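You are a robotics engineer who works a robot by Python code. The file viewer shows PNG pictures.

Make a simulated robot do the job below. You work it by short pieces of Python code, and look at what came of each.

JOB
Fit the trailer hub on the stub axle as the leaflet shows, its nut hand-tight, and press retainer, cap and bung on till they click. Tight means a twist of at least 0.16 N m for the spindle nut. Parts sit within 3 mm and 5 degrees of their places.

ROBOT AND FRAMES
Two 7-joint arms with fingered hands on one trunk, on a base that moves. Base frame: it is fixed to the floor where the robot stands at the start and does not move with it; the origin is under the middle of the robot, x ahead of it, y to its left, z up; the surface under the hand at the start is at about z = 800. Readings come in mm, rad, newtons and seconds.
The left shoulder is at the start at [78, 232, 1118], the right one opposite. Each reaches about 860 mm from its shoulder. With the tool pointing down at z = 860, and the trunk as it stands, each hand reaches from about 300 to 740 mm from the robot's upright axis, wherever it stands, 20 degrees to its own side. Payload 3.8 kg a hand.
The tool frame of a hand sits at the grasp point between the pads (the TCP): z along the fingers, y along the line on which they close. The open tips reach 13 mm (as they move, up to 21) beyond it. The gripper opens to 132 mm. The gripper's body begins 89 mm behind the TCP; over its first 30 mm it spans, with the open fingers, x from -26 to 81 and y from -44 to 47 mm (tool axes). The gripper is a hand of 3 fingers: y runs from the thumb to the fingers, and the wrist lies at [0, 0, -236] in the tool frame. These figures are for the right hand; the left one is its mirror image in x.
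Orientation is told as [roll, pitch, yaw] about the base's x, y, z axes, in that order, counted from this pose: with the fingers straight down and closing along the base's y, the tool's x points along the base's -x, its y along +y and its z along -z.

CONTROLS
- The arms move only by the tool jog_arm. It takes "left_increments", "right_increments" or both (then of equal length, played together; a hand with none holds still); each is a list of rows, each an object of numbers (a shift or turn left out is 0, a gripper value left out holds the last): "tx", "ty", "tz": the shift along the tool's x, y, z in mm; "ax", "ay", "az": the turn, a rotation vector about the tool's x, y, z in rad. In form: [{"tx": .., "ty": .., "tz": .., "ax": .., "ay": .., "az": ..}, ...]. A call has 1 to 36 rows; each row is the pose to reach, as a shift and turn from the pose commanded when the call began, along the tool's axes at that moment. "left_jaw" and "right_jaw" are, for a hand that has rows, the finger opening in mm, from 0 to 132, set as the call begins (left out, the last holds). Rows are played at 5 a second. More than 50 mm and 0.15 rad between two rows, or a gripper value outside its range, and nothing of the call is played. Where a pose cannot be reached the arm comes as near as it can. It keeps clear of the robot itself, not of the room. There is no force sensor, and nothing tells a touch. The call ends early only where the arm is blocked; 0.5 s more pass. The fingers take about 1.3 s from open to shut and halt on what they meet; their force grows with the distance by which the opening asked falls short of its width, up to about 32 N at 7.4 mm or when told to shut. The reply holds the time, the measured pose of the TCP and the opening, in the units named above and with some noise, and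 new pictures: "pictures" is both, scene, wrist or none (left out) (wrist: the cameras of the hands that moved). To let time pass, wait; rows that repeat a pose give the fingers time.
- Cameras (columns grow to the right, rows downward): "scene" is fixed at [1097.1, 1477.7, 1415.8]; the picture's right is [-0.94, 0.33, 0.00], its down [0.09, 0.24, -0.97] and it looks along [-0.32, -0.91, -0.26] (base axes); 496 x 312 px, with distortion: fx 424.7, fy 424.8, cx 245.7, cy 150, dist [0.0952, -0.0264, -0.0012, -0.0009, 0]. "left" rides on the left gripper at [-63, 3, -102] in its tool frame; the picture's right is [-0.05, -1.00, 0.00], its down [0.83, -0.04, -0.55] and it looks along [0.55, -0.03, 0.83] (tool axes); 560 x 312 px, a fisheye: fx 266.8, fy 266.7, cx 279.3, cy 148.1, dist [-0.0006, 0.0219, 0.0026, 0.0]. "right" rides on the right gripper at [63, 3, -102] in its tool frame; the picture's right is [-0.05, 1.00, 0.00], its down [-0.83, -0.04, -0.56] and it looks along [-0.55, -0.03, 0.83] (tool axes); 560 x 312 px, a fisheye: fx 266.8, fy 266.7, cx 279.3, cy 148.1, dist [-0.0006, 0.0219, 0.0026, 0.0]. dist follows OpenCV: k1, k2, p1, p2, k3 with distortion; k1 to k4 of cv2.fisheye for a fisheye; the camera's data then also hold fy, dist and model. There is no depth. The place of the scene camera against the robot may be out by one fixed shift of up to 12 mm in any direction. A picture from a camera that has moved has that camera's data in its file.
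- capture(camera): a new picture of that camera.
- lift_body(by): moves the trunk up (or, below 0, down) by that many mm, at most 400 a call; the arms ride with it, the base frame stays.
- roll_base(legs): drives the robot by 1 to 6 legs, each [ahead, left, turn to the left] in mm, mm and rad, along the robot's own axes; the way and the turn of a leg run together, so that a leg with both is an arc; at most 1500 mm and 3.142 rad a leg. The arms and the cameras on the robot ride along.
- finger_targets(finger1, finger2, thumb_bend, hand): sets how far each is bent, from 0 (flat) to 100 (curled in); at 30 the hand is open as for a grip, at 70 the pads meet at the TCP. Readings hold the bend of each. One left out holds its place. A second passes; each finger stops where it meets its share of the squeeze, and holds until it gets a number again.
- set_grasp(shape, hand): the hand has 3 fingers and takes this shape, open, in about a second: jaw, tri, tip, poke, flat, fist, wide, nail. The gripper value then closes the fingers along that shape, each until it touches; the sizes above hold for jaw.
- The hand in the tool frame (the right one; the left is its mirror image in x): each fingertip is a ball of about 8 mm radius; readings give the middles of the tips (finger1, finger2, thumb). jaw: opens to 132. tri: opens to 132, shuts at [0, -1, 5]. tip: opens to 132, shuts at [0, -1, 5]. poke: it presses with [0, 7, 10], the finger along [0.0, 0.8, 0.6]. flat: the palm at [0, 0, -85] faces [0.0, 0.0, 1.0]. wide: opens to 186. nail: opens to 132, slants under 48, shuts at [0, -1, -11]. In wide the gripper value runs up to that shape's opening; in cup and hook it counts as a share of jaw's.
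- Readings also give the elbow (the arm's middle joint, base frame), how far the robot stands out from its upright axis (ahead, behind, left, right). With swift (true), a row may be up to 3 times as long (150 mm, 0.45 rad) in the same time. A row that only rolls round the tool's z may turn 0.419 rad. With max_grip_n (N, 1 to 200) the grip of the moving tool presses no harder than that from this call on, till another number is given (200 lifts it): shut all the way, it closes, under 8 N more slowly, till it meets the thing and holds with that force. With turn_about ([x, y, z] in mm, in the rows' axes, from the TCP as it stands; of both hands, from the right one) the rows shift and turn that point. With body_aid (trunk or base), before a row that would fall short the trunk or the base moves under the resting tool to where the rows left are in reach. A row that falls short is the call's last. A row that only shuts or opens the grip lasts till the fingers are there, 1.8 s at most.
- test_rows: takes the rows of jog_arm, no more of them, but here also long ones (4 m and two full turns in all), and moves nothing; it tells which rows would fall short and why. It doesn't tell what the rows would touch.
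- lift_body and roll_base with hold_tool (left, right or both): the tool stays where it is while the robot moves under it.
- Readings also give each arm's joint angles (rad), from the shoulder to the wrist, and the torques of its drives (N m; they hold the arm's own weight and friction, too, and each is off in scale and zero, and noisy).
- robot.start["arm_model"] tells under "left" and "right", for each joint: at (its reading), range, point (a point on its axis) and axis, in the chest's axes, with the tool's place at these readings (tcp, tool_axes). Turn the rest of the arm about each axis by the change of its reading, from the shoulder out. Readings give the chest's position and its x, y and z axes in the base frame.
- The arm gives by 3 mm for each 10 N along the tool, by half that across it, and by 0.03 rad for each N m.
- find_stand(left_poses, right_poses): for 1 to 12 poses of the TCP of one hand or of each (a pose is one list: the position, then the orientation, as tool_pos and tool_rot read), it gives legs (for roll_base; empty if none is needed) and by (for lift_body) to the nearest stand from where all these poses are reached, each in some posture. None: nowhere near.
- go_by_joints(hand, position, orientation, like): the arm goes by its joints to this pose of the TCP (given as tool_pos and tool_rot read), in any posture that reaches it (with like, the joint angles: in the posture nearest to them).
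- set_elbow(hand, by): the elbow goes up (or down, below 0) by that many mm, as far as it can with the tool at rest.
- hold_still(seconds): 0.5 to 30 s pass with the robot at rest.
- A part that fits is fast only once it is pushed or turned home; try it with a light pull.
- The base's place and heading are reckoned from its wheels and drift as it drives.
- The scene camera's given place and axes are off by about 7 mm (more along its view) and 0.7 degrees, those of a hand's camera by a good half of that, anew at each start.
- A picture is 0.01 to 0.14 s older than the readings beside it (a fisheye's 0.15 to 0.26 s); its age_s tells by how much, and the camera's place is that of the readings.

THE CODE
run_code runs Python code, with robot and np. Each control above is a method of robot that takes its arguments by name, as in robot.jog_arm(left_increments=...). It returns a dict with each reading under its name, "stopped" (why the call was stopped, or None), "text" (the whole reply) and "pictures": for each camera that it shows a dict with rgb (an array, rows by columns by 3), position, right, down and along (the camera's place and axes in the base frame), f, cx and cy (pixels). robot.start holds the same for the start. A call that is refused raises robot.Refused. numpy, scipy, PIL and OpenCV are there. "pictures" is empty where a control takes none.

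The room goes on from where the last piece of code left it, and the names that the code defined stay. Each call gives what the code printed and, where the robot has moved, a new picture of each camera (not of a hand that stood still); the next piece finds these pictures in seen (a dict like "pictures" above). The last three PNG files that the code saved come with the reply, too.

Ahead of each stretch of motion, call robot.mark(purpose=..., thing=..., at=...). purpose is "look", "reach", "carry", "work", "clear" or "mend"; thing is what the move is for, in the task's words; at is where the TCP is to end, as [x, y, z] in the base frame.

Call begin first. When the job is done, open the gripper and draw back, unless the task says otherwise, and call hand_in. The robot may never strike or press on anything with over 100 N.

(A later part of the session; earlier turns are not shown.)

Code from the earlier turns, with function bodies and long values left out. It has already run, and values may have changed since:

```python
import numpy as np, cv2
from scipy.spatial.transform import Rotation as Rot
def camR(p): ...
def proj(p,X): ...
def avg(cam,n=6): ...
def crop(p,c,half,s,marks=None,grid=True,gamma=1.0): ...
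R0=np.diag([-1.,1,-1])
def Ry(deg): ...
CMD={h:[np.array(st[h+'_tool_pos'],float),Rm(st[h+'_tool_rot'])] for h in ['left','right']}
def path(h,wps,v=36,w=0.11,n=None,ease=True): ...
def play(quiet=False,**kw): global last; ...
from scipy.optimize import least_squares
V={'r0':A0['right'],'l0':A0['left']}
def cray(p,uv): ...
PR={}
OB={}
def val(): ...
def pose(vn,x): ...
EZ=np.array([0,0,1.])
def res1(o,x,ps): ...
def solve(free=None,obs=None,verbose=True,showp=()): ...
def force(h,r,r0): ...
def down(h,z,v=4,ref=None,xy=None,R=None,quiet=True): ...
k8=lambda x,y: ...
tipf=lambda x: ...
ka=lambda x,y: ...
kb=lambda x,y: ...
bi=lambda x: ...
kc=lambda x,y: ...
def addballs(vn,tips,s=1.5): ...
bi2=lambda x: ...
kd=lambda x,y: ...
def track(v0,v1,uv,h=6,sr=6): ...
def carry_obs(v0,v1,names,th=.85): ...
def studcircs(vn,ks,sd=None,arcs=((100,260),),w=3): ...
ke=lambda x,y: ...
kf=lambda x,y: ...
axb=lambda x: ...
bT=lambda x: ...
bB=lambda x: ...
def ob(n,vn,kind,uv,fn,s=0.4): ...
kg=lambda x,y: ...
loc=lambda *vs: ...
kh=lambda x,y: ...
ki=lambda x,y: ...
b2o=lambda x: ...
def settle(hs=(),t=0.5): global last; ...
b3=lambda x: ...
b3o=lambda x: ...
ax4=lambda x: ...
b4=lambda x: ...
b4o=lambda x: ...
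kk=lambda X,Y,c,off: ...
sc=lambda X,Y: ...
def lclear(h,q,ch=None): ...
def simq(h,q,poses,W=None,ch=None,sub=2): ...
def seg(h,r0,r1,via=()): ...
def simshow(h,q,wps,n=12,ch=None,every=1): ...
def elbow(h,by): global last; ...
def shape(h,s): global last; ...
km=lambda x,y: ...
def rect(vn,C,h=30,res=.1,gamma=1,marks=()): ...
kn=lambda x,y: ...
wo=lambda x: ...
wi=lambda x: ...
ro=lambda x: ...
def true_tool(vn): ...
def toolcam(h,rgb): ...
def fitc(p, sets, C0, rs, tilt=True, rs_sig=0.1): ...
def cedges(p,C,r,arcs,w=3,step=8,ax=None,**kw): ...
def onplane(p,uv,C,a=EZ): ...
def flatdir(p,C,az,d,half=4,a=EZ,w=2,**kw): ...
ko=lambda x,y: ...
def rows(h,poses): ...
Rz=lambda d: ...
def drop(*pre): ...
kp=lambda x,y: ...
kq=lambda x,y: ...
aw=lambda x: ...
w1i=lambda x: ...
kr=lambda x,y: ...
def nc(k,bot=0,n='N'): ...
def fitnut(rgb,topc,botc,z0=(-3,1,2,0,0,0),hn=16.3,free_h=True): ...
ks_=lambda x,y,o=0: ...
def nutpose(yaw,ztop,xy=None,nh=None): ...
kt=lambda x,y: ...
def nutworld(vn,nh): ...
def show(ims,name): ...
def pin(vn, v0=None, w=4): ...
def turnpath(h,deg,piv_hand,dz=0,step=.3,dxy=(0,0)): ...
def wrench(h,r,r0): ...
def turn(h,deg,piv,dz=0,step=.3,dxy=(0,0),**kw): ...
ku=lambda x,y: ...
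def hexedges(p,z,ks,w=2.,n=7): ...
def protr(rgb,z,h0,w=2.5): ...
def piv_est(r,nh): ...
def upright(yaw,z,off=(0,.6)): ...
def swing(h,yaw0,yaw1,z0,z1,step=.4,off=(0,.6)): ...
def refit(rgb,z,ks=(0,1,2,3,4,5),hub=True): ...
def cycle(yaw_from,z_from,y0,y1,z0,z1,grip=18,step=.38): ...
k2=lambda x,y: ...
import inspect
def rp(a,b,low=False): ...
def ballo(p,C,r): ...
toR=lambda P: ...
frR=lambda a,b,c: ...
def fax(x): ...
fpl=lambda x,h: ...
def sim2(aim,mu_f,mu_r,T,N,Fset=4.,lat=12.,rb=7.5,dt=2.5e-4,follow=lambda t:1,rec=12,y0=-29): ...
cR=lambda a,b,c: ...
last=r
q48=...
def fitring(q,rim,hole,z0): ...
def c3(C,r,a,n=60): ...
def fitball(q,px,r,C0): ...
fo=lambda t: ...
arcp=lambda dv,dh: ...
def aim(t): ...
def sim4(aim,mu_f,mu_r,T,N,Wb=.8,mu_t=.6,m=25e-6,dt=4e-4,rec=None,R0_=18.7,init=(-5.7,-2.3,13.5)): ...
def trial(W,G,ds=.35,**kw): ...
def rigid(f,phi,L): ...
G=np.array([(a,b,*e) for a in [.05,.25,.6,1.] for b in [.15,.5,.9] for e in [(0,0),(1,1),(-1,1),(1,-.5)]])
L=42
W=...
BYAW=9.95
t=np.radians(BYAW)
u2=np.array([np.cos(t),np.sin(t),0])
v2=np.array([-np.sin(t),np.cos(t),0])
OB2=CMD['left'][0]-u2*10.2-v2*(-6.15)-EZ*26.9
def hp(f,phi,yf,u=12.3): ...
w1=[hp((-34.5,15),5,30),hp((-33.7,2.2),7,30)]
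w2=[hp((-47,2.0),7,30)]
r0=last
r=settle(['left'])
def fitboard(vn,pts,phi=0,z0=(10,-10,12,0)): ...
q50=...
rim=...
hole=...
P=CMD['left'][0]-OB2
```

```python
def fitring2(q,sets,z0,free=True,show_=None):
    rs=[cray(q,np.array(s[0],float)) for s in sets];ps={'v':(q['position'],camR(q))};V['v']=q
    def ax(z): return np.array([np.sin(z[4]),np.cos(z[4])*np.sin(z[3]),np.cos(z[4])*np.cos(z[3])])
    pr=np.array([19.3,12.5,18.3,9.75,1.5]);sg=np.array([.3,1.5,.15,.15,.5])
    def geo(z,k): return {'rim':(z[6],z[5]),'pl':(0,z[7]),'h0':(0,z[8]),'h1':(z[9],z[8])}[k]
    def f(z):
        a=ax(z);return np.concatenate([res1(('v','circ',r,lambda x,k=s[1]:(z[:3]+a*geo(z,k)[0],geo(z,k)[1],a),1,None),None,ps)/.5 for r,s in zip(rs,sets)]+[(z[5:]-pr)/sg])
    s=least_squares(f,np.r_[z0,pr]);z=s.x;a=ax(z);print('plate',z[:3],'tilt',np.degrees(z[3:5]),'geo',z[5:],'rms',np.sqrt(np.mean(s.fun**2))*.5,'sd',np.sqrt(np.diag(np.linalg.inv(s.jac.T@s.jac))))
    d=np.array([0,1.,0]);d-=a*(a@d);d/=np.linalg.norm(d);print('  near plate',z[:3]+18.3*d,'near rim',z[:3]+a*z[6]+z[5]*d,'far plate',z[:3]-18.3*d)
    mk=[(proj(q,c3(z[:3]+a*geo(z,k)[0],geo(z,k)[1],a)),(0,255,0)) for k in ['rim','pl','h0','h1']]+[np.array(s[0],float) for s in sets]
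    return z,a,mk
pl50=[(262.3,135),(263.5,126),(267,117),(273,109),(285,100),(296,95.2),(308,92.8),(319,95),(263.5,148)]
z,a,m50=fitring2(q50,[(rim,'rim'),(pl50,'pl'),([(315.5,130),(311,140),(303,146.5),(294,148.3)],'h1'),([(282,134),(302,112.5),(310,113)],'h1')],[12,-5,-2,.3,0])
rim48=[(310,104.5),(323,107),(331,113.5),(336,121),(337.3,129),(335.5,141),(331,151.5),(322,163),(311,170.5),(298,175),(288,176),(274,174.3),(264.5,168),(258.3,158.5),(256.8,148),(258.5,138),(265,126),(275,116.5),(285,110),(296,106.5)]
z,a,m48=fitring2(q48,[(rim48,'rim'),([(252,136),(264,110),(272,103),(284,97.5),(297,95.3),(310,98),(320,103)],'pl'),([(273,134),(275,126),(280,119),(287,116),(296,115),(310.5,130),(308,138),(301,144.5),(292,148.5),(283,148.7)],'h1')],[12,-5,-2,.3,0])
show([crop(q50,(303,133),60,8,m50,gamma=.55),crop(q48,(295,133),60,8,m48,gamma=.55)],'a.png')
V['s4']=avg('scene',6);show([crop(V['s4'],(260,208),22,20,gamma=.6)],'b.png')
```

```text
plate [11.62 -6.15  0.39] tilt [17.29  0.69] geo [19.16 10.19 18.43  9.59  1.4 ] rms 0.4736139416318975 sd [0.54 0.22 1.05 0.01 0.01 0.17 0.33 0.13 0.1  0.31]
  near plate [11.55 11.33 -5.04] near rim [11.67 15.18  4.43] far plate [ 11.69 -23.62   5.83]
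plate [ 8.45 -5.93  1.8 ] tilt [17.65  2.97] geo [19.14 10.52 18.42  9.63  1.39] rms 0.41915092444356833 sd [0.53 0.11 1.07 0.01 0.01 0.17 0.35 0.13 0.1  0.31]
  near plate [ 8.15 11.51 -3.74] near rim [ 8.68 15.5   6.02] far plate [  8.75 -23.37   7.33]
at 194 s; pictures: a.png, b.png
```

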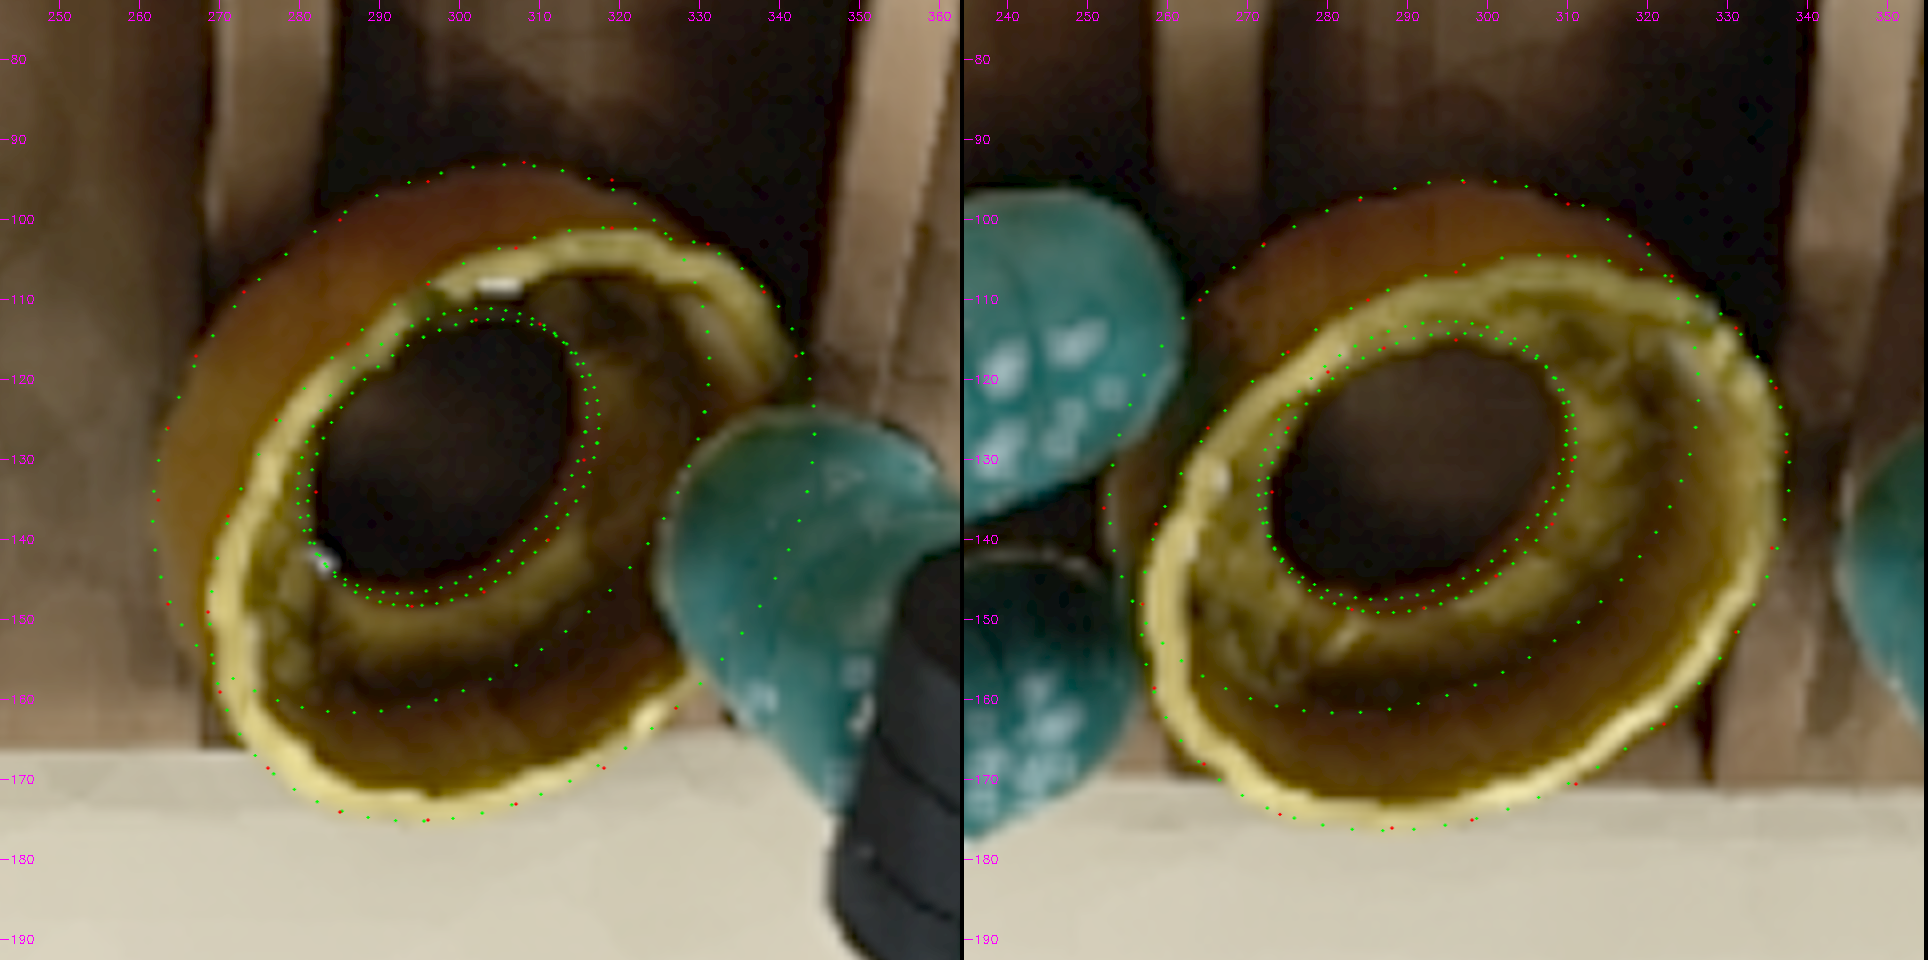

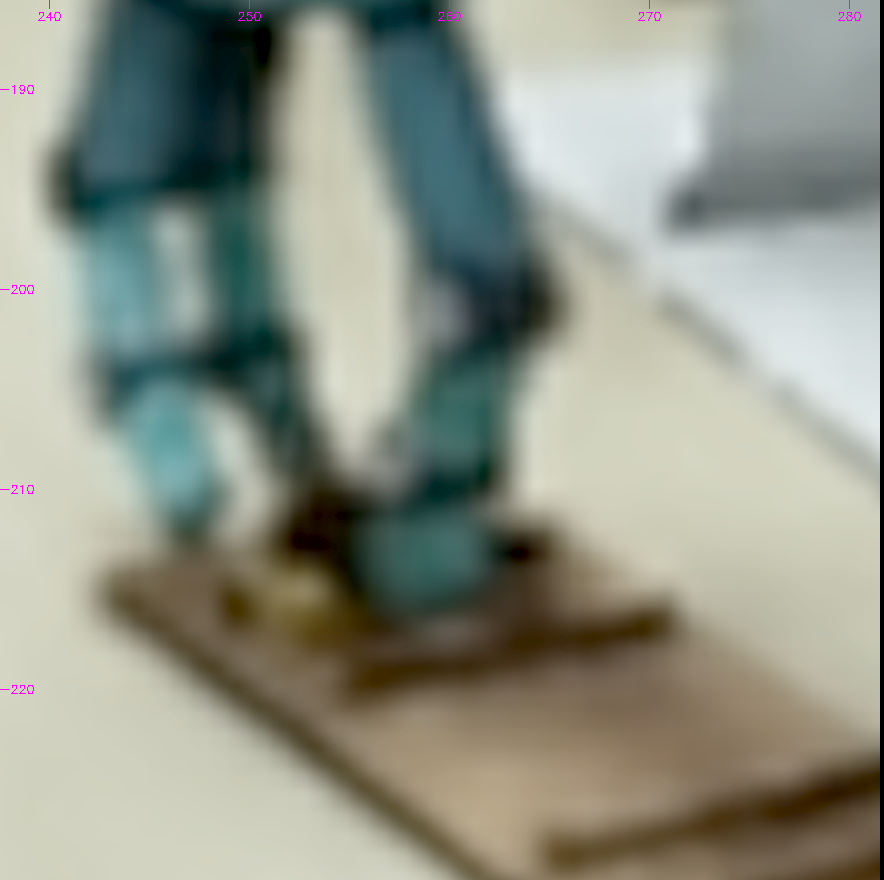

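```python
for zb in [None,809.0]:
    if zb: 
        PR['RL'][1][2]=zb+6.8;PR['RL'][2][2]=.3
    vs=['l41','l42','l12','l13','l45','l44','l46']
    obs=[k for k in loc(*vs) if k[:2] in('rl','ro','wo')]
    solve(['RT','rro','RL','RD','W','rwo']+['v_'+v for v in vs],obs,False,['RT','rro','RL','RD','W','rwo']+['v_'+v for v in vs])
    x=val();ps={v:pose(v,x) for v in vs};print('rms all',np.sqrt(np.mean(np.concatenate([res1(OB[k],x,ps) for k in obs])**2)))
q50,z50=fitboard('l50',[((-1,2),(368.5,39.2)),((-1,1),(356,37.3)),((-1,-1),(286.5,31.7)),((-1,-2),(272.7,31.2)),((-1,'B'),(204.5,15.5))],6.6)
q48,z48=fitboard('l48',[((-1,2),(357.2,45.6)),((-1,1),(345,44.4)),((-1,-1),(273,40.3)),((-1,-2),(259.7,39.9)),((-1,'B'),(196.7,26.7)),((1,1),(328.3,169.5))])
```

```text
RT [608.09 242.96 830.12] +- [0.55 0.91 1.46]
rro [18.25] +- [0.21]
RL [608.15 242.73 817.72   8.27] +- [0.56 0.89 1.57 0.14]
RD [33.5  20.73 15.13  6.61 39.19 48.03] +- [0.35 0.25 0.2  0.33 0.45 0.61]
W [596.6  304.74 812.31] +- [0.52 0.74 1.86]
rwo [19.03] +- [0.25]
v_l41 [ 1.31  0.62 -1.    0.17  1.55 -0.95] +- [0.67 0.7  0.63 3.4  3.21 2.89]
v_l42 [-0.12 -0.83  0.17  0.54 -1.77 -0.97] +- [0.62 0.62 0.66 3.39 3.29 2.97]
v_l12 [-0.97 -0.78  0.55  1.32 -0.84 -0.09] +- [0.71 0.79 0.77 3.22 3.08 2.65]
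v_l13 [-0.02  0.27 -0.54 -2.29  0.6   0.27] +- [0.62 0.86 0.63 3.45 3.05 2.62]
v_l45 [-0.19 -0.06  0.58 -0.21 -0.53  0.36] +- [0.74 0.76 0.86 3.56 3.52 3.43]
v_l44 [-0.22 -0.06  0.65 -0.23 -0.53  0.18] +- [0.74 0.76 0.86 3.56 3.52 3.44]
v_l46 [-0.45  0.62 -0.57 -0.84 -1.25  0.68] +- [0.85 0.81 0.89 3.73 3.74 3.64]
rms all 0.4953153472984854
RT [608.29 242.2  828.5 ] +- [0.52 0.66 0.56]
rro [18.45] +- [0.13]
RL [608.37 241.93 815.87   8.26] +- [0.53 0.59 0.29 0.14]
RD [33.89 20.97 15.31  6.65 39.63 48.56] +- [0.15 0.15 0.14 0.34 0.25 0.42]
W [596.67 304.68 810.64] +- [0.52 0.75 1.25]
rwo [19.22] +- [0.19]
v_l41 [ 1.39  0.63 -0.9   0.03  1.7  -0.84] +- [0.67 0.7  0.63 3.39 3.2  2.89]
v_l42 [-0.02 -1.02  0.6   0.87 -1.63 -0.94] +- [0.62 0.6  0.55 3.38 3.29 2.97]
v_l12 [-0.92 -1.14  0.25  1.96 -0.75 -0.09] +- [0.71 0.73 0.73 3.17 3.07 2.65]
v_l13 [ 0.06 -0.36 -0.34 -1.11  0.74  0.28] +- [0.62 0.69 0.61 3.31 3.05 2.63]
v_l45 [-0.11  0.03  0.59 -0.36 -0.39  0.44] +- [0.74 0.76 0.86 3.55 3.51 3.42]
v_l44 [-0.14  0.02  0.66 -0.39 -0.39  0.26] +- [0.74 0.76 0.86 3.55 3.51 3.44]
v_l46 [-1.01  0.16 -0.71 -0.11 -2.07  0.34] +- [0.71 0.72 0.89 3.67 3.67 3.63]
rms all 0.4964863048097661
tcp in board frame [ 12.55 -16.86  10.69   0.43   6.77  -0.01] res [-0.1 -0.2  0.7  0.2 -0.4 -0.  -0.6 -0.1  0.5  0.1  0.3 -0. ] sd [0.12 0.23 0.47 0.22 0.28 0.2 ]
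tips [array([  1.2, -45.5,   1.9]), array([ 24.9, -44.9,   2.3]), array([11.8, 13.3,  9.7])]
tcp in board frame [  8.28 -12.    13.11  -1.73   0.33  -0.14] res [ 0.5 -0.6  0.  -0.5 -0.4  0.1 -0.7  0.4  1.3  0.2 -0.5  0.7  0.6 -0.4] sd [0.13 0.15 0.36 0.16 0.28 0.18]
tips [array([ -4.2, -41. ,   7.5]), array([ 19.5, -41.2,   8. ]), array([ 8.7, 17.8,  8.8])]
at 194 s; pictures: none, as the robot has not moved
```

```python
src=inspect.getsource(sim4).replace('def sim4(','def sim5(').replace('init=(-5.7,-2.3,13.5))','init=(-5.7,-2.3,13.5),H=12.5)').replace('12.5,12.5,1.5','H,H,1.5').replace('[0,0,12.5,12.5]','[0,0,H,H]').replace('/12.5','/H').replace('6.25','(H/2)')
exec(src)
def trial(W,G,ds=.3,**kw):
    W=np.array(W,float);ts=np.arange(len(W))*ds+.1
    def aim(t):
        q=[np.interp(t,ts,W[:,i]) for i in range(4)];return q[0]+G[:,2],q[1]+G[:,3],q[2]+G[:,2],q[3]+G[:,3]
    o,Fm=sim5(aim,G[:,0],G[:,1],ts[-1]+.6,len(G),rec=list(ts[1:])+[ts[-1]+.55],**kw)
    return o,Fm
G=np.array([(a,b,*e) for a in [.3,.7,1.3] for b in [.3,.8] for e in [(0,0),(1.5,1.5),(-1.5,1.5),(1.5,-1.5),(-1.5,-1.5),(-1.5,3)]])
FW=[(-33,3),(-26.5,3),(-24,5.5),(-21,10),(-16.5,15.5),(-11,20.5),(-4,25),(4.5,28),(14,30),(24,31),(32,33)]
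for H in [10.5,12.5]:
    o,Fm=trial([rigid(f,7,59) for f in FW],G,H=H);print('H',H)
    for i,g_ in enumerate(G): print(g_,o[:,i,0].round().astype(int),o[-1,i,1:].round(),'F',Fm[i].round())
```

```text
H 10.5
[0.3 0.3 0.  0. ] [ 13  13  19  28  37  45  52  57  60 111 180] [46. -0. 38.] F 6.0
[0.3 0.3 1.5 1.5] [ 13  15  22  31  40  49  56  62 190 180 180] [46. -0. 27.] F 7.0
[ 0.3  0.3 -1.5  1.5] [ 13  14  22  31  40  49  56  62 190 180 180] [46. -0. 24.] F 7.0
[ 0.3  0.3  1.5 -1.5] [ 13  17  24  33  46  61  77  96 133 180 180] [45. -0. 11.] F 1.0
[ 0.3  0.3 -1.5 -1.5] [ 13  17  24  33  45  60  76  95 125 180 180] [45. -0.  9.] F 1.0
[ 0.3  0.3 -1.5  3. ] [ 13  15  22  31  41  50  57  66 162 180 180] [56. -0. 21.] F 10.0
[0.3 0.8 0.  0. ] [13 13 18 28 36 45 51 56 59 70 71] [ 7. 17. 38.] F 7.0
[0.3 0.8 1.5 1.5] [ 13  14  21  30  39  48  55  61 137 191 191] [36.  3. 29.] F 8.0
[ 0.3  0.8 -1.5  1.5] [ 13  14  21  30  39  48  55  61 158 192 192] [35.  3. 26.] F 8.0
[ 0.3  0.8  1.5 -1.5] [ 13  17  24  33  46  61  77  96 134 190 190] [41.  3. 11.] F 1.0
[ 0.3  0.8 -1.5 -1.5] [ 13  17  24  33  45  60  76  95 126 190 190] [41.  3.  9.] F 1.0
[ 0.3  0.8 -1.5  3. ] [ 13  15  22  32  41  50  57  66 191 180 180] [46. -0. 21.] F 10.0
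[0.7 0.3 0.  0. ] [ 13  17  24  33  42  52  60  79  97 115 180] [44. -0. 19.] F 3.0
[0.7 0.3 1.5 1.5] [ 13  17  24  33  42  52  60  97 141 180 180] [44. -0. 21.] F 7.0
[ 0.7  0.3 -1.5  1.5] [ 13  16  23  32  41  50  57  67 205 180 180] [44. -0. 21.] F 9.0
[ 0.7  0.3  1.5 -1.5] [ 13  17  24  33  42  52  69  87 107 180 180] [45. -0. 16.] F 2.0
[ 0.7  0.3 -1.5 -1.5] [ 13  17  24  33  42  52  67  85 105 186 180] [45. -0. 14.] F 2.0
[ 0.7  0.3 -1.5  3. ] [ 13  15  22  32  41  50  57  67  84 180 180] [46. -0. 20.] F 12.0
[0.7 0.8 0.  0. ] [ 13  17  24  33  42  52  60  79  98 115 190] [40.  3. 19.] F 3.0
[0.7 0.8 1.5 1.5] [ 13  17  24  33  42  52  60 100 188 191 191] [38.  3. 21.] F 7.0
[ 0.7  0.8 -1.5  1.5] [ 13  16  23  32  41  50  57  67 192 191 191] [36.  3. 21.] F 9.0
[ 0.7  0.8  1.5 -1.5] [ 13  17  24  34  43  53  70  87 108 180 180] [42. -0. 16.] F 1.0
[ 0.7  0.8 -1.5 -1.5] [ 13  17  24  33  42  52  69  86 107 180 180] [42. -0. 13.] F 2.0
[ 0.7  0.8 -1.5  3. ] [ 13  15  22  32  41  50  57  67  85 190 190] [39.  3. 20.] F 12.0
[1.3 0.3 0.  0. ] [ 13  17  24  33  42  52  60  85  97 114 180] [45. -0. 20.] F 7.0
[1.3 0.3 1.5 1.5] [ 13  17  24  33  42  52  60  75 143 180 180] [46. -0. 21.] F 11.0
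[ 1.3  0.3 -1.5  1.5] [ 13  16  23  32  41  50  57  68  85 180 180] [46. -0. 21.] F 12.0
[ 1.3  0.3  1.5 -1.5] [ 13  17  24  33  43  52  60  78  98 118 180] [45. -0. 21.] F 4.0
[ 1.3  0.3 -1.5 -1.5] [ 13  17  24  33  42  52  60  77  96 114 180] [44. -0. 19.] F 5.0
[ 1.3  0.3 -1.5  3. ] [13 15 22 32 41 50 57 67 84 99 99] [17. 19. 20.] F 12.0
[1.3 0.8 0.  0. ] [ 13  17  24  34  43  52  61  88 102 151 191] [38.  3. 19.] F 7.0
[1.3 0.8 1.5 1.5] [ 13  17  24  34  43  52  60  76 179 190 190] [40.  3. 20.] F 10.0
[ 1.3  0.8 -1.5  1.5] [ 13  17  24  33  43  52  60  75 141 180 180] [43. -0. 18.] F 11.0
[ 1.3  0.8  1.5 -1.5] [ 13  17  24  34  43  52  61  79  99 125 190] [40.  3. 20.] F 4.0
[ 1.3  0.8 -1.5 -1.5] [ 13  17  24  34  43  52  61  79  99 125 190] [40.  3. 17.] F 4.0
[ 1.3  0.8 -1.5  3. ] [ 13  16  24  33  42  51  59  72  90 119 180] [44. -0. 18.] F 12.0
H 12.5
[0.3 0.3 0.  0. ] [ 13  13  19  28  37  46  52  57  60 112 180] [48.  2. 37.] F 6.0
[0.3 0.3 1.5 1.5] [ 13  15  22  31  40  49  56  63 181 180 180] [47.  2. 27.] F 7.0
[ 0.3  0.3 -1.5  1.5] [ 13  14  22  31  40  49  56  63 180 180 180] [48.  2. 24.] F 7.0
[ 0.3  0.3  1.5 -1.5] [ 13  17  24  33  46  61  77  92 111 180 180] [49.  2. 11.] F 1.0
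[ 0.3  0.3 -1.5 -1.5] [ 13  16  24  33  44  60  75  90 107 180 180] [49.  2.  9.] F 1.0
[ 0.3  0.3 -1.5  3. ] [ 13  14  22  31  41  50  57  66 158 180 180] [58.  2. 21.] F 11.0
[0.3 0.8 0.  0. ] [ 13  13  19  28  37  45  51  56  60  71 190] [41.  5. 38.] F 7.0
[0.3 0.8 1.5 1.5] [ 13  14  21  30  39  48  55  61 134 191 191] [39.  5. 29.] F 8.0
[ 0.3  0.8 -1.5  1.5] [ 13  14  21  31  40  48  55  62 188 191 191] [39.  5. 25.] F 7.0
[ 0.3  0.8  1.5 -1.5] [ 13  17  24  33  46  61  77  96 120 180 180] [42.  2. 11.] F 1.0
[ 0.3  0.8 -1.5 -1.5] [ 13  17  24  33  44  60  76  95 116 180 180] [42.  2.  9.] F 1.0
[ 0.3  0.8 -1.5  3. ] [ 13  15  22  31  41  50  57  66 191 191 191] [37.  5. 20.] F 10.0
[0.7 0.3 0.  0. ] [ 13  17  24  33  42  52  60  79  97 112 112] [20. 20. 19.] F 3.0
[0.7 0.3 1.5 1.5] [ 13  17  24  33  42  52  60  94  96 110 111] [20. 20. 21.] F 7.0
[ 0.7  0.3 -1.5  1.5] [ 13  15  23  32  41  50  57  67 200 180 180] [46.  2. 22.] F 9.0
[ 0.7  0.3  1.5 -1.5] [ 13  17  24  33  43  52  69  87 100 179 180] [49.  2. 16.] F 2.0
[ 0.7  0.3 -1.5 -1.5] [ 13  17  24  33  42  51  66  83  97 129 180] [48.  2. 15.] F 2.0
[ 0.7  0.3 -1.5  3. ] [ 13  15  22  32  41  50  57  67  84 155 180] [50.  2. 20.] F 12.0
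[0.7 0.8 0.  0. ] [ 13  17  24  33  42  52  60  79  98 113 180] [44.  2. 19.] F 3.0
[0.7 0.8 1.5 1.5] [ 13  17  24  33  43  52  60  98 101 115 190] [41.  5. 21.] F 7.0
[ 0.7  0.8 -1.5  1.5] [ 13  15  23  32  41  50  57  67 194 191 191] [36.  5. 21.] F 9.0
[ 0.7  0.8  1.5 -1.5] [ 13  17  24  34  43  54  70  88 109 180 180] [42.  2. 15.] F 1.0
[ 0.7  0.8 -1.5 -1.5] [ 13  17  24  33  42  52  69  86 107 162 180] [43.  2. 13.] F 2.0
[ 0.7  0.8 -1.5  3. ] [ 13  15  22  32  41  50  57  67  84 180 180] [46.  2. 20.] F 12.0
[1.3 0.3 0.  0. ] [ 13  17  24  33  42  52  60  88  96 111 111] [20. 20. 20.] F 7.0
[1.3 0.3 1.5 1.5] [ 13  17  24  33  42  52  60  75 118 180 180] [48.  2. 21.] F 11.0
[ 1.3  0.3 -1.5  1.5] [ 13  16  23  32  41  50  57  67  85 126 180] [50.  2. 21.] F 12.0
[ 1.3  0.3  1.5 -1.5] [ 13  17  24  33  43  52  61  79  97 113 113] [20. 20. 21.] F 5.0
[ 1.3  0.3 -1.5 -1.5] [ 13  17  24  33  42  52  60  77  95 110 110] [20. 20. 19.] F 5.0
[ 1.3  0.3 -1.5  3. ] [13 15 22 32 41 50 57 67 84 95 95] [18. 19. 20.] F 12.0
[1.3 0.8 0.  0. ] [ 13  17  24  34  43  52  61  84 102 120 190] [41.  5. 19.] F 7.0
[1.3 0.8 1.5 1.5] [ 13  17  24  34  43  52  61  77 132 180 180] [44.  2. 20.] F 10.0
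[ 1.3  0.8 -1.5  1.5] [ 13  17  24  33  43  52  60  75 157 180 180] [45.  2. 17.] F 11.0
[ 1.3  0.8  1.5 -1.5] [ 13  17  24  34  43  52  61  80 100 116 180] [44.  2. 20.] F 4.0
[ 1.3  0.8 -1.5 -1.5] [ 13  17  24  34  43  52  61  80 100 116 180] [44.  2. 17.] F 4.0
[ 1.3  0.8 -1.5  3. ] [ 13  16  24  33  42  52  60  73  92 109 109] [19. 19. 18.] F 11.0
at 194 s; pictures: none, as the robot has not moved
```

```python
G0=np.array([(a,b,*e) for a in [.4,.8,1.3] for b in [.3,.8] for e in [(0,0),(1.5,1.5),(-1.5,1.5),(1.5,-1.5),(-1.5,-1.5),(-1.5,3)]])
C={'a':[(-33,3),(-26.5,3),(-25.3,6),(-23.8,10),(-21,16),(-17,22),(-11,28),(-3,33),(7,36),(18,37),(30,36),(38,36)],
   'b':[(-33,3),(-26.5,3),(-25,6),(-23,10),(-19.8,16),(-15.3,22),(-9,27.5),(-1,32),(8,34.5),(18,35),(30,34),(38,34)],
   'c':[(-33,3),(-26,3),(-25,6),(-23.7,10),(-21.3,16),(-17.7,22),(-12.5,28),(-5,33),(5,36),(16,35),(28,32),(38,32)]}
for nm,FW in C.items():
    o,Fm=trial([rigid(f,7,59) for f in FW],G0,H=11.3,ds=.25);print(nm)
    for i,g_ in enumerate(G0): print(g_,o[:,i,0].round().astype(int),o[-1,i,1:].round(),'F',Fm[i].round())
```

```text
F 3.0
[ 0.8  0.8 -1.5  1.5] [ 13  13  19  29  40  53  67  85 102 125 135 135] [29. 17.  3.] F 8.0
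[ 0.8  0.8  1.5 -1.5] [ 13  18  24  34  46  60  75  92 111 180 180 180] [43.  0.  6.] F 2.0
[ 0.8  0.8 -1.5 -1.5] [ 13  18  24  34  45  59  75  92 111 180 180 180] [43.  0.  3.] F 2.0
[ 0.8  0.8 -1.5  3. ] [ 13  13  17  26  38  51  67  84 101 123 135 136] [28. 18.  0.] F 8.0
[1.3 0.3 0.  0. ] [ 13  18  24  34  45  58  74  92 110 180 180 180] [45.  0.  4.] F 3.0
[1.3 0.3 1.5 1.5] [ 13  18  24  34  45  58  74  89 108 127 180 180] [45.  0.  5.] F 3.0
[ 1.3  0.3 -1.5  1.5] [ 13  13  17  27  38  51  66  83 101 121 134 134] [29. 17.  3.] F 7.0
[ 1.3  0.3  1.5 -1.5] [ 13  18  24  34  45  59  75  92 111 180 180 180] [45.  0.  6.] F 2.0
[ 1.3  0.3 -1.5 -1.5] [ 13  17  23  33  44  58  74  91 110 180 180 180] [45.  0.  3.] F 3.0
[ 1.3  0.3 -1.5  3. ] [ 13  13  13  23  35  49  64  81  98 119 167 167] [3. 5. 0.] F 8.0
[1.3 0.8 0.  0. ] [ 13  18  24  34  45  59  74  92 111 180 180 180] [43.  0.  4.] F 2.0
[1.3 0.8 1.5 1.5] [ 13  18  24  34  45  59  74  91 125 180 180 180] [43.  0.  5.] F 4.0
[ 1.3  0.8 -1.5  1.5] [ 13  17  23  33  44  57  73  90 121 180 180 180] [43.  0.  2.] F 5.0
[ 1.3  0.8  1.5 -1.5] [ 13  18  24  34  46  59  75  92 111 180 180 180] [43.  0.  6.] F 2.0
[ 1.3  0.8 -1.5 -1.5] [ 13  18  24  34  45  59  75  92 111 180 180 180] [43.  0.  3.] F 2.0
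[ 1.3  0.8 -1.5  3. ] [ 13  13  17  27  38  52  67  84 102 123 135 136] [28. 18.  0.] F 8.0
b
[0.4 0.3 0.  0. ] [ 13  17  24  34  45  59  75  90 107 180 180 180] [46.  0.  7.] F 2.0
[0.4 0.3 1.5 1.5] [ 13  18  24  34  45  57  76  92 108 180 180 180] [46.  0.  7.] F 3.0
[ 0.4  0.3 -1.5  1.5] [ 13  13  19  30  40  52  65  81 180 180 180 180] [51.  0.  6.] F 8.0
[ 0.4  0.3  1.5 -1.5] [ 13  18  24  34  46  61  76  92 110 180 180 180] [45.  0.  7.] F 1.0
[ 0.4  0.3 -1.5 -1.5] [ 13  17  23  33  44  60  75  91 109 180 180 180] [46.  0.  5.] F 1.0
[ 0.4  0.3 -1.5  3. ] [ 13  13  18  28  39  52  66  82  98 125 180 180] [44.  0.  3.] F 9.0
[0.4 0.8 0.  0. ] [ 13  17  24  34  45  59  75  90 107 182 180 180] [43.  0.  7.] F 2.0
[0.4 0.8 1.5 1.5] [ 13  18  24  34  45  57  76  91 108 184 180 180] [42.  0.  7.] F 3.0
[ 0.4  0.8 -1.5  1.5] [ 13  13  20  30  41  52  65  81 180 180 180 180] [46.  0.  6.] F 8.0
[ 0.4  0.8  1.5 -1.5] [ 13  18  24  34  46  61  76  92 110 180 180 180] [43.  0.  7.] F 1.0
[ 0.4  0.8 -1.5 -1.5] [ 13  17  23  33  44  60  75  91 109 180 180 180] [43.  0.  5.] F 1.0
[ 0.4  0.8 -1.5  3. ] [ 13  13  18  28  40  52  67  82  99 125 135 135] [29. 17.  3.] F 10.0
[0.8 0.3 0.  0. ] [ 13  18  24  34  45  58  75  91 108 181 180 180] [46.  0.  6.] F 3.0
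[0.8 0.3 1.5 1.5] [ 13  18  24  34  45  58  73  92 108 180 180 180] [46.  0.  7.] F 4.0
[ 0.8  0.3 -1.5  1.5] [ 13  13  20  30  41  52  65  81 123 180 180 180] [45.  0.  6.] F 8.0
[ 0.8  0.3  1.5 -1.5] [ 13  18  24  34  45  59  74  90 108 180 180 180] [46.  0.  8.] F 2.0
[ 0.8  0.3 -1.5 -1.5] [ 13  17  23  33  45  57  74  89 108 181 180 180] [46.  0.  6.] F 2.0
[ 0.8  0.3 -1.5  3. ] [ 13  13  18  28  40  52  67  82  99 119 132 133] [28. 17.  3.] F 8.0
[0.8 0.8 0.  0. ] [ 13  18  24  34  45  58  75  91 108 180 180 180] [43.  0.  6.] F 3.0
[0.8 0.8 1.5 1.5] [ 13  18  24  34  45  58  73  92 108 183 180 180] [42.  0.  7.] F 4.0
[ 0.8  0.8 -1.5  1.5] [ 13  13  20  30  41  52  66  82 118 123 134 135] [29. 18.  6.] F 10.0
[ 0.8  0.8  1.5 -1.5] [ 13  18  24  34  46  59  75  91 109 180 180 180] [43.  0.  8.] F 2.0
[ 0.8  0.8 -1.5 -1.5] [ 13  18  24  34  45  59  75  90 108 180 180 180] [43.  0.  5.] F 2.0
[ 0.8  0.8 -1.5  3. ] [ 13  15  22  32  43  55  69  85 101 124 135 135] [29. 17.  4.] F 8.0
[1.3 0.3 0.  0. ] [ 13  18  24  34  45  58  73  91 108 181 180 180] [45.  0.  6.] F 4.0
[1.3 0.3 1.5 1.5] [ 13  18  24  34  45  58  73  88 106 126 180 180] [45.  0.  7.] F 5.0
[ 1.3  0.3 -1.5  1.5] [ 13  14  20  30  41  52  66  82  98 118 136 180] [45.  0.  6.] F 8.0
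[ 1.3  0.3  1.5 -1.5] [ 13  18  24  34  45  58  75  90 109 180 180 180] [46.  0.  8.] F 3.0
[ 1.3  0.3 -1.5 -1.5] [ 13  17  24  34  45  57  74  90 108 178 180 180] [46.  0.  5.] F 4.0
[ 1.3  0.3 -1.5  3. ] [ 13  13  18  28  40  52  67  82  99 119 132 133] [28. 17.  3.] F 8.0
[1.3 0.8 0.  0. ] [ 13  18  24  34  46  58  73  91 108 181 180 180] [42.  0.  6.] F 4.0
[1.3 0.8 1.5 1.5] [ 13  18  24  34  46  58  73  89 151 180 180 180] [43.  0.  7.] F 6.0
[ 1.3  0.8 -1.5  1.5] [ 13  17  24  34  45  57  72  88 140 180 180 180] [43.  0.  5.] F 7.0
[ 1.3  0.8  1.5 -1.5] [ 13  18  24  34  46  58  75  91 109 180 180 180] [43.  0.  8.] F 3.0
[ 1.3  0.8 -1.5 -1.5] [ 13  18  24  34  45  58  75  91 109 180 180 180] [42.  0.  5.] F 3.0
[ 1.3  0.8 -1.5  3. ] [ 13  15  22  32  43  55  70  85 101 121 135 135] [29. 17.  4.] F 8.0
c
[0.4 0.3 0.  0. ] [ 13  17  23  33  44  57  73  90 109 180 180 180] [46.  0.  4.] F 1.0
[0.4 0.3 1.5 1.5] [ 13  17  24  34  45  57  73  91 110 180 180 180] [46.  0.  4.] F 2.0
[ 0.4  0.3 -1.5  1.5] [ 13  13  19  29  40  53  67  84 180 180 180 180] [47.  0.  1.] F 7.0
[ 0.4  0.3  1.5 -1.5] [ 13  18  24  34  45  58  73  90 110 180 180 180] [46.  0.  5.] F 1.0
[ 0.4  0.3 -1.5 -1.5] [ 13  18  24  34  45  58  73  90 110 180 180 180] [46.  0.  2.] F 1.0
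[ 0.4  0.3 -1.5  3. ] [ 13  13  13  21  30  41  55  72  89 109 125 125] [25. 17. -0.] F 12.0
[0.4 0.8 0.  0. ] [ 13  17  23  33  44  57  73  90 109 180 180 180] [43.  0.  4.] F 1.0
[0.4 0.8 1.5 1.5] [ 13  17  24  34  44  57  73  91 110 180 180 180] [43.  0.  4.] F 2.0
[ 0.4  0.8 -1.5  1.5] [ 13  13  20  30  41  53  67  85 190 190 190 190] [40.  4.  1.] F 7.0
[ 0.4  0.8  1.5 -1.5] [ 13  18  24  34  46  58  73  90 110 180 180 180] [43.  0.  5.] F 1.0
[ 0.4  0.8 -1.5 -1.5] [ 13  18  24  34  46  58  73  90 110 180 180 180] [43.  0.  2.] F 1.0
[ 0.4  0.8 -1.5  3. ] [ 13  13  14  21  30  41  55  72  89 109 125 125] [26. 18. -0.] F 12.0
[0.8 0.3 0.  0. ] [ 13  18  24  34  45  58  73  90 110 180 180 180] [45.  0.  3.] F 2.0
[0.8 0.3 1.5 1.5] [ 13  18  24  34  45  58  72  91 110 180 180 180] [45.  0.  4.] F 2.0
[ 0.8  0.3 -1.5  1.5] [ 13  14  20  30  41  54  68  85 109 129 180 180] [44.  0.  1.] F 7.0
[ 0.8  0.3  1.5 -1.5] [ 13  18  24  34  45  58  73  90 110 180 180 180] [45.  0.  5.] F 1.0
[ 0.8  0.3 -1.5 -1.5] [ 13  18  24  34  45  58  73  90 110 180 180 180] [45.  0.  2.] F 1.0
[ 0.8  0.3 -1.5  3. ] [ 13  13  14  23  32  42  56  73  90 111 133 134] [24. 18. -0.] F 13.0
[0.8 0.8 0.  0. ] [ 13  18  24  34  45  58  73  90 110 180 180 180] [43.  0.  3.] F 1.0
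[0.8 0.8 1.5 1.5] [ 13  18  24  34  45  58  72  91 110 180 180 180] [43.  0.  4.] F 2.0
[ 0.8  0.8 -1.5  1.5] [ 13  14  21  31  42  54  69  86 107 129 143 143] [32. 16.  1.] F 8.0
[ 0.8  0.8  1.5 -1.5] [ 13  18  24  34  45  58  73  91 111 180 180 180] [43.  0.  5.] F 1.0
[ 0.8  0.8 -1.5 -1.5] [ 13  18  24  34  45  58  73  91 111 180 180 180] [43.  0.  2.] F 1.0
[ 0.8  0.8 -1.5  3. ] [ 13  15  16  23  31  41  55  72  90 111 128 128] [25. 19.  0.] F 13.0
[1.3 0.3 0.  0. ] [ 13  18  24  34  45  58  72  90 110 180 180 180] [45.  0.  3.] F 2.0
[1.3 0.3 1.5 1.5] [ 13  18  24  34  45  58  72  88 107 130 180 180] [45.  0.  4.] F 3.0
[ 1.3  0.3 -1.5  1.5] [ 13  14  21  31  42  54  69  86 104 128 180 180] [45.  0.  1.] F 8.0
[ 1.3  0.3  1.5 -1.5] [ 13  18  24  34  45  58  73  90 110 180 180 180] [46.  0.  5.] F 1.0
[ 1.3  0.3 -1.5 -1.5] [ 13  18  24  34  45  58  73  90 110 180 180 180] [46.  0.  2.] F 1.0
[ 1.3  0.3 -1.5  3. ] [ 13  13  15  24  33  42  57  74  91 112 133 133] [24. 18. -0.] F 13.0
[1.3 0.8 0.  0. ] [ 13  18  24  34  45  58  73  90 110 180 180 180] [43.  0.  3.] F 2.0
[1.3 0.8 1.5 1.5] [ 13  18  24  34  45  58  72  89 139 180 180 180] [43.  0.  4.] F 5.0
[ 1.3  0.8 -1.5  1.5] [ 13  18  24  34  45  58  72  89 141 180 180 180] [43.  0.  1.] F 5.0
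[ 1.3  0.8  1.5 -1.5] [ 13  18  24  34  45  58  73  91 111 180 180 180] [43.  0.  5.] F 1.0
[ 1.3  0.8 -1.5 -1.5] [ 13  18  24  34  45  58  73  91 111 180 180 180] [43.  0.  2.] F 1.0
[ 1.3  0.8 -1.5  3. ] [ 13  17  18  22  32  42  56  73  90 111 128 129] [25. 19.  0.] F 13.0
at 194 s; pictures: none, as the robot has not moved
```

```python
PB=CMD['left'][0].copy();r0=last
fp=lambda v,h:(PB+v2*(v+46.7)+EZ*(h-2.8),None)
robot.mark(purpose='mend',thing='retainer',at=fp(38,34)[0].round(1).tolist())
pa=path('left',[fp(-29,2.8)],n=5,ease=False)
sv=CMD['left'];CMD['left']=[pa[-1][0],pa[-1][1]]
pb=path('left',[fp(-26.3,3.2),fp(-24.8,6),fp(-22.8,10),fp(-19.6,16)],n=10,ease=False);CMD['left']=sv
r=play(left=pa+pb);print(force('left',r,r0))
r=settle(['left'])
V['l51']=avg('left',6)
show([crop(V['l51'],(270,115),85,10,gamma=.55)],'a.png')
```

```text
left pos [613.7 275.8 841.8] err [-0.6   0.29  0.52] rpy° [  -6.82    0.   -169.94] w 43.3 bend [57.0, 57.0, 57.0]
   q [2.169, 0.946, -2.105, 1.225, -1.112, 1.183, 2.293] tq [17.08, 2.76, 3.27, -2.37, -0.12, 0.25, -0.05] elb [368.2, 361.1, 1197.4]
   t 197.2 stopped None chest [32.8, 0.0, 1103.8]
[ 0.39 -0.36 -0.41]
left pos [613.7 275.7 841.9] err [-0.6   0.19  0.62] rpy° [  -6.93    0.   -169.94] w 43.5 bend [57.0, 57.0, 57.0]
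   q [2.169, 0.946, -2.105, 1.223, -1.112, 1.185, 2.293] tq [16.98, 2.67, 3.39, -2.18, -0.14, 0.12, -0.03] elb [368.2, 361.1, 1197.4]
   t 198.0 stopped None chest [32.8, 0.0, 1103.8]
at 198 s; pictures: scene, left, a.png
```

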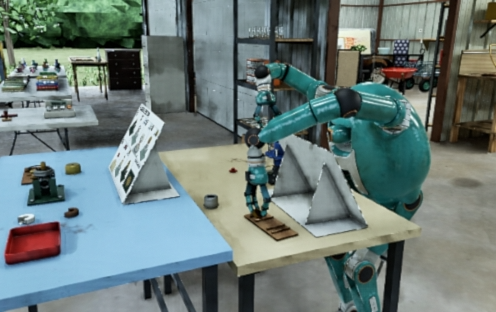

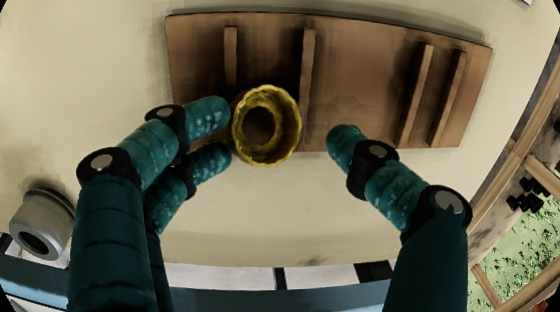

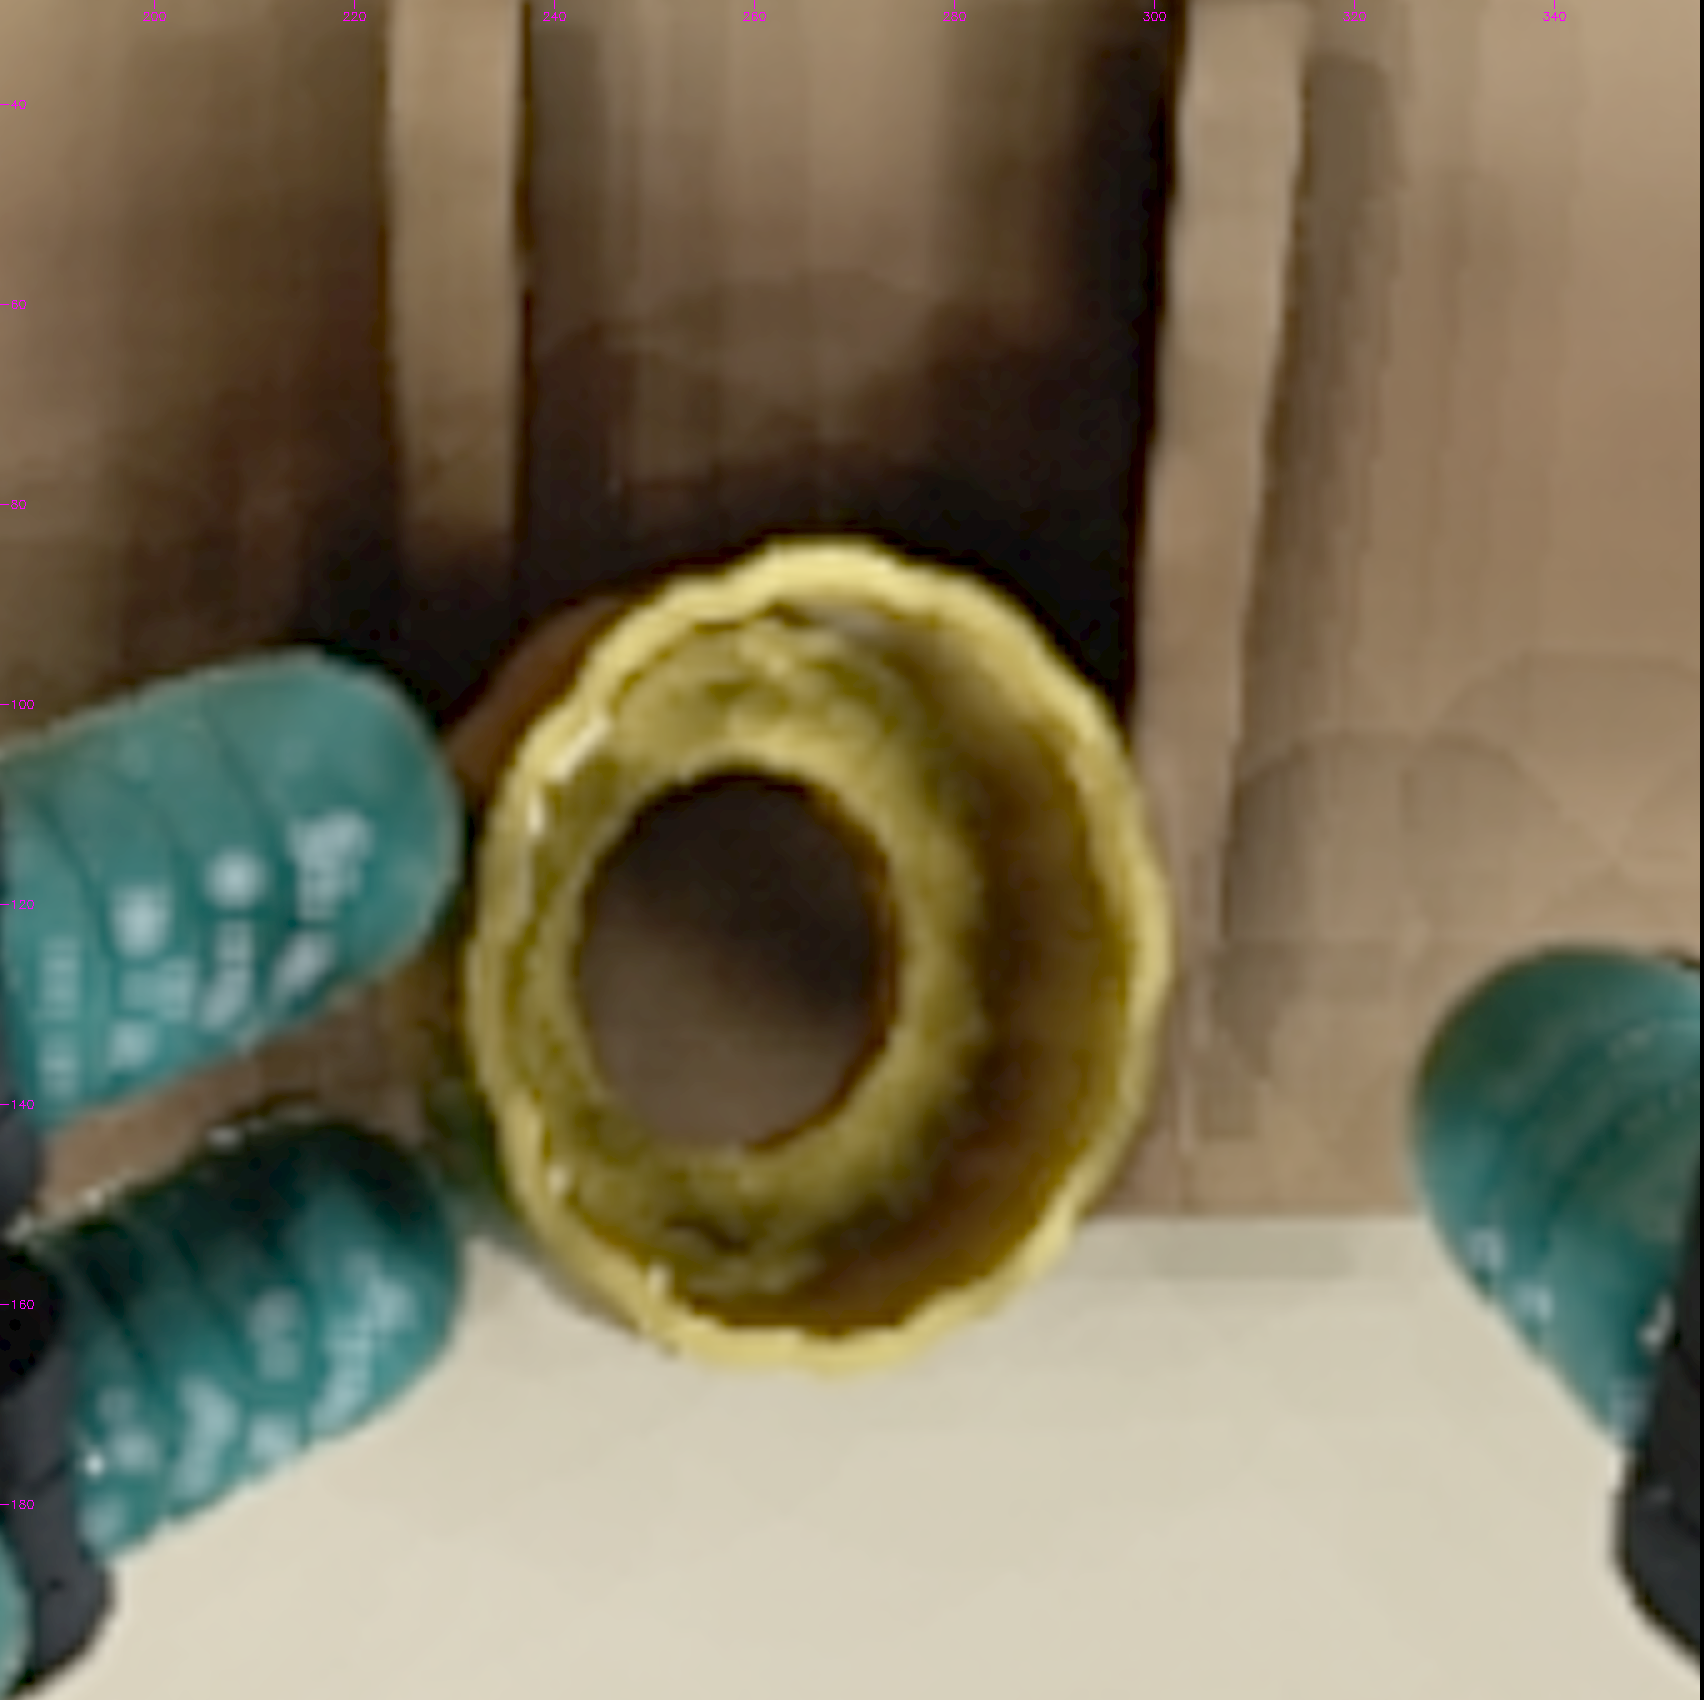

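```python
im=crop(V['l51'],(270,45),55,10,gamma=.6)[:600];show([im],'b.png')
q51,z51=fitboard('l51',[((-1,2),(315.5,29.8)),((-1,1),(303.5,29)),((-1,-1),(237,26.2)),((-1,-2),(224.3,26.6)),((-1,'B'),(164.3,16))],6.9)
rim51=[(267,83),(281,87),(291,95.5),(298,108),(301.5,120),(300.7,131),(297.5,143),(291,154.5),(281,162.5),(268,167),(255,166),(245,160.5),(237,151),(233,139),(231.5,127),(233,114),(238,102),(245,93),(255,87)]
h51=[(243,125),(245,114.5),(251,108.5),(259,106.7),(267,109),(273,116),(274.8,125),(273,135),(267,141.5),(259,145),(251,144),(245,137)]
z,a,m=fitring2(q51,[(rim51,'rim'),(h51,'h1'),([(229.5,103),(237,94),(245,89.5),(226.5,140),(232,153),(242,160.5),(224,128)],'pl')],[10,-3,8,.6,-.4])
print('axis',a)
for t in last['left_fingertips'][:2]:
    R=Rot.from_rotvec([np.radians(z51[4]),0,0]).as_matrix()@Rz(180+z51[3]);P=z51[:3]+R@R0@np.array(t)-z[:3];print('finger axial',P@a,'radial',np.linalg.norm(P-a*(P@a)))
show([crop(q51,(265,125),60,10,m,gamma=.55)],'a.png')
V['s5']=avg('scene',6);show([crop(V['s5'],(260,208),22,20,gamma=.6)],'c.png')
```

```text
tcp in board frame [12.35  3.46 23.69  0.49  7.29 -0.01] res [ 0.5 -0.1  0.5 -0.2 -1.1  0.4 -1.2  0.2  1.4 -0.3  0.7 -0. ] sd [0.17 0.25 0.56 0.24 0.29 0.2 ]
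tips [array([  1. , -25.1,  14.6]), array([ 24.7, -24.5,  15.1]), array([11.6, 33.6, 23. ])]
plate [12.41 -4.81  7.54] tilt [ 31.76 -22.89] geo [19.35  9.94 18.45  9.46  1.45] rms 0.5127745325551223 sd [0.6  0.17 1.09 0.01 0.01 0.17 0.43 0.13 0.09 0.38]
  near plate [16.36 11.19 -0.41] near rim [12.72 16.93  6.92] far plate [  8.47 -20.82  15.48]
axis [-0.39  0.48  0.78]
finger axial 0.11470547697596825 radial 24.331854743574155
finger axial -8.407453409668587 radial 22.87875553691193
at 198 s; pictures: b.png, a.png, c.png
```

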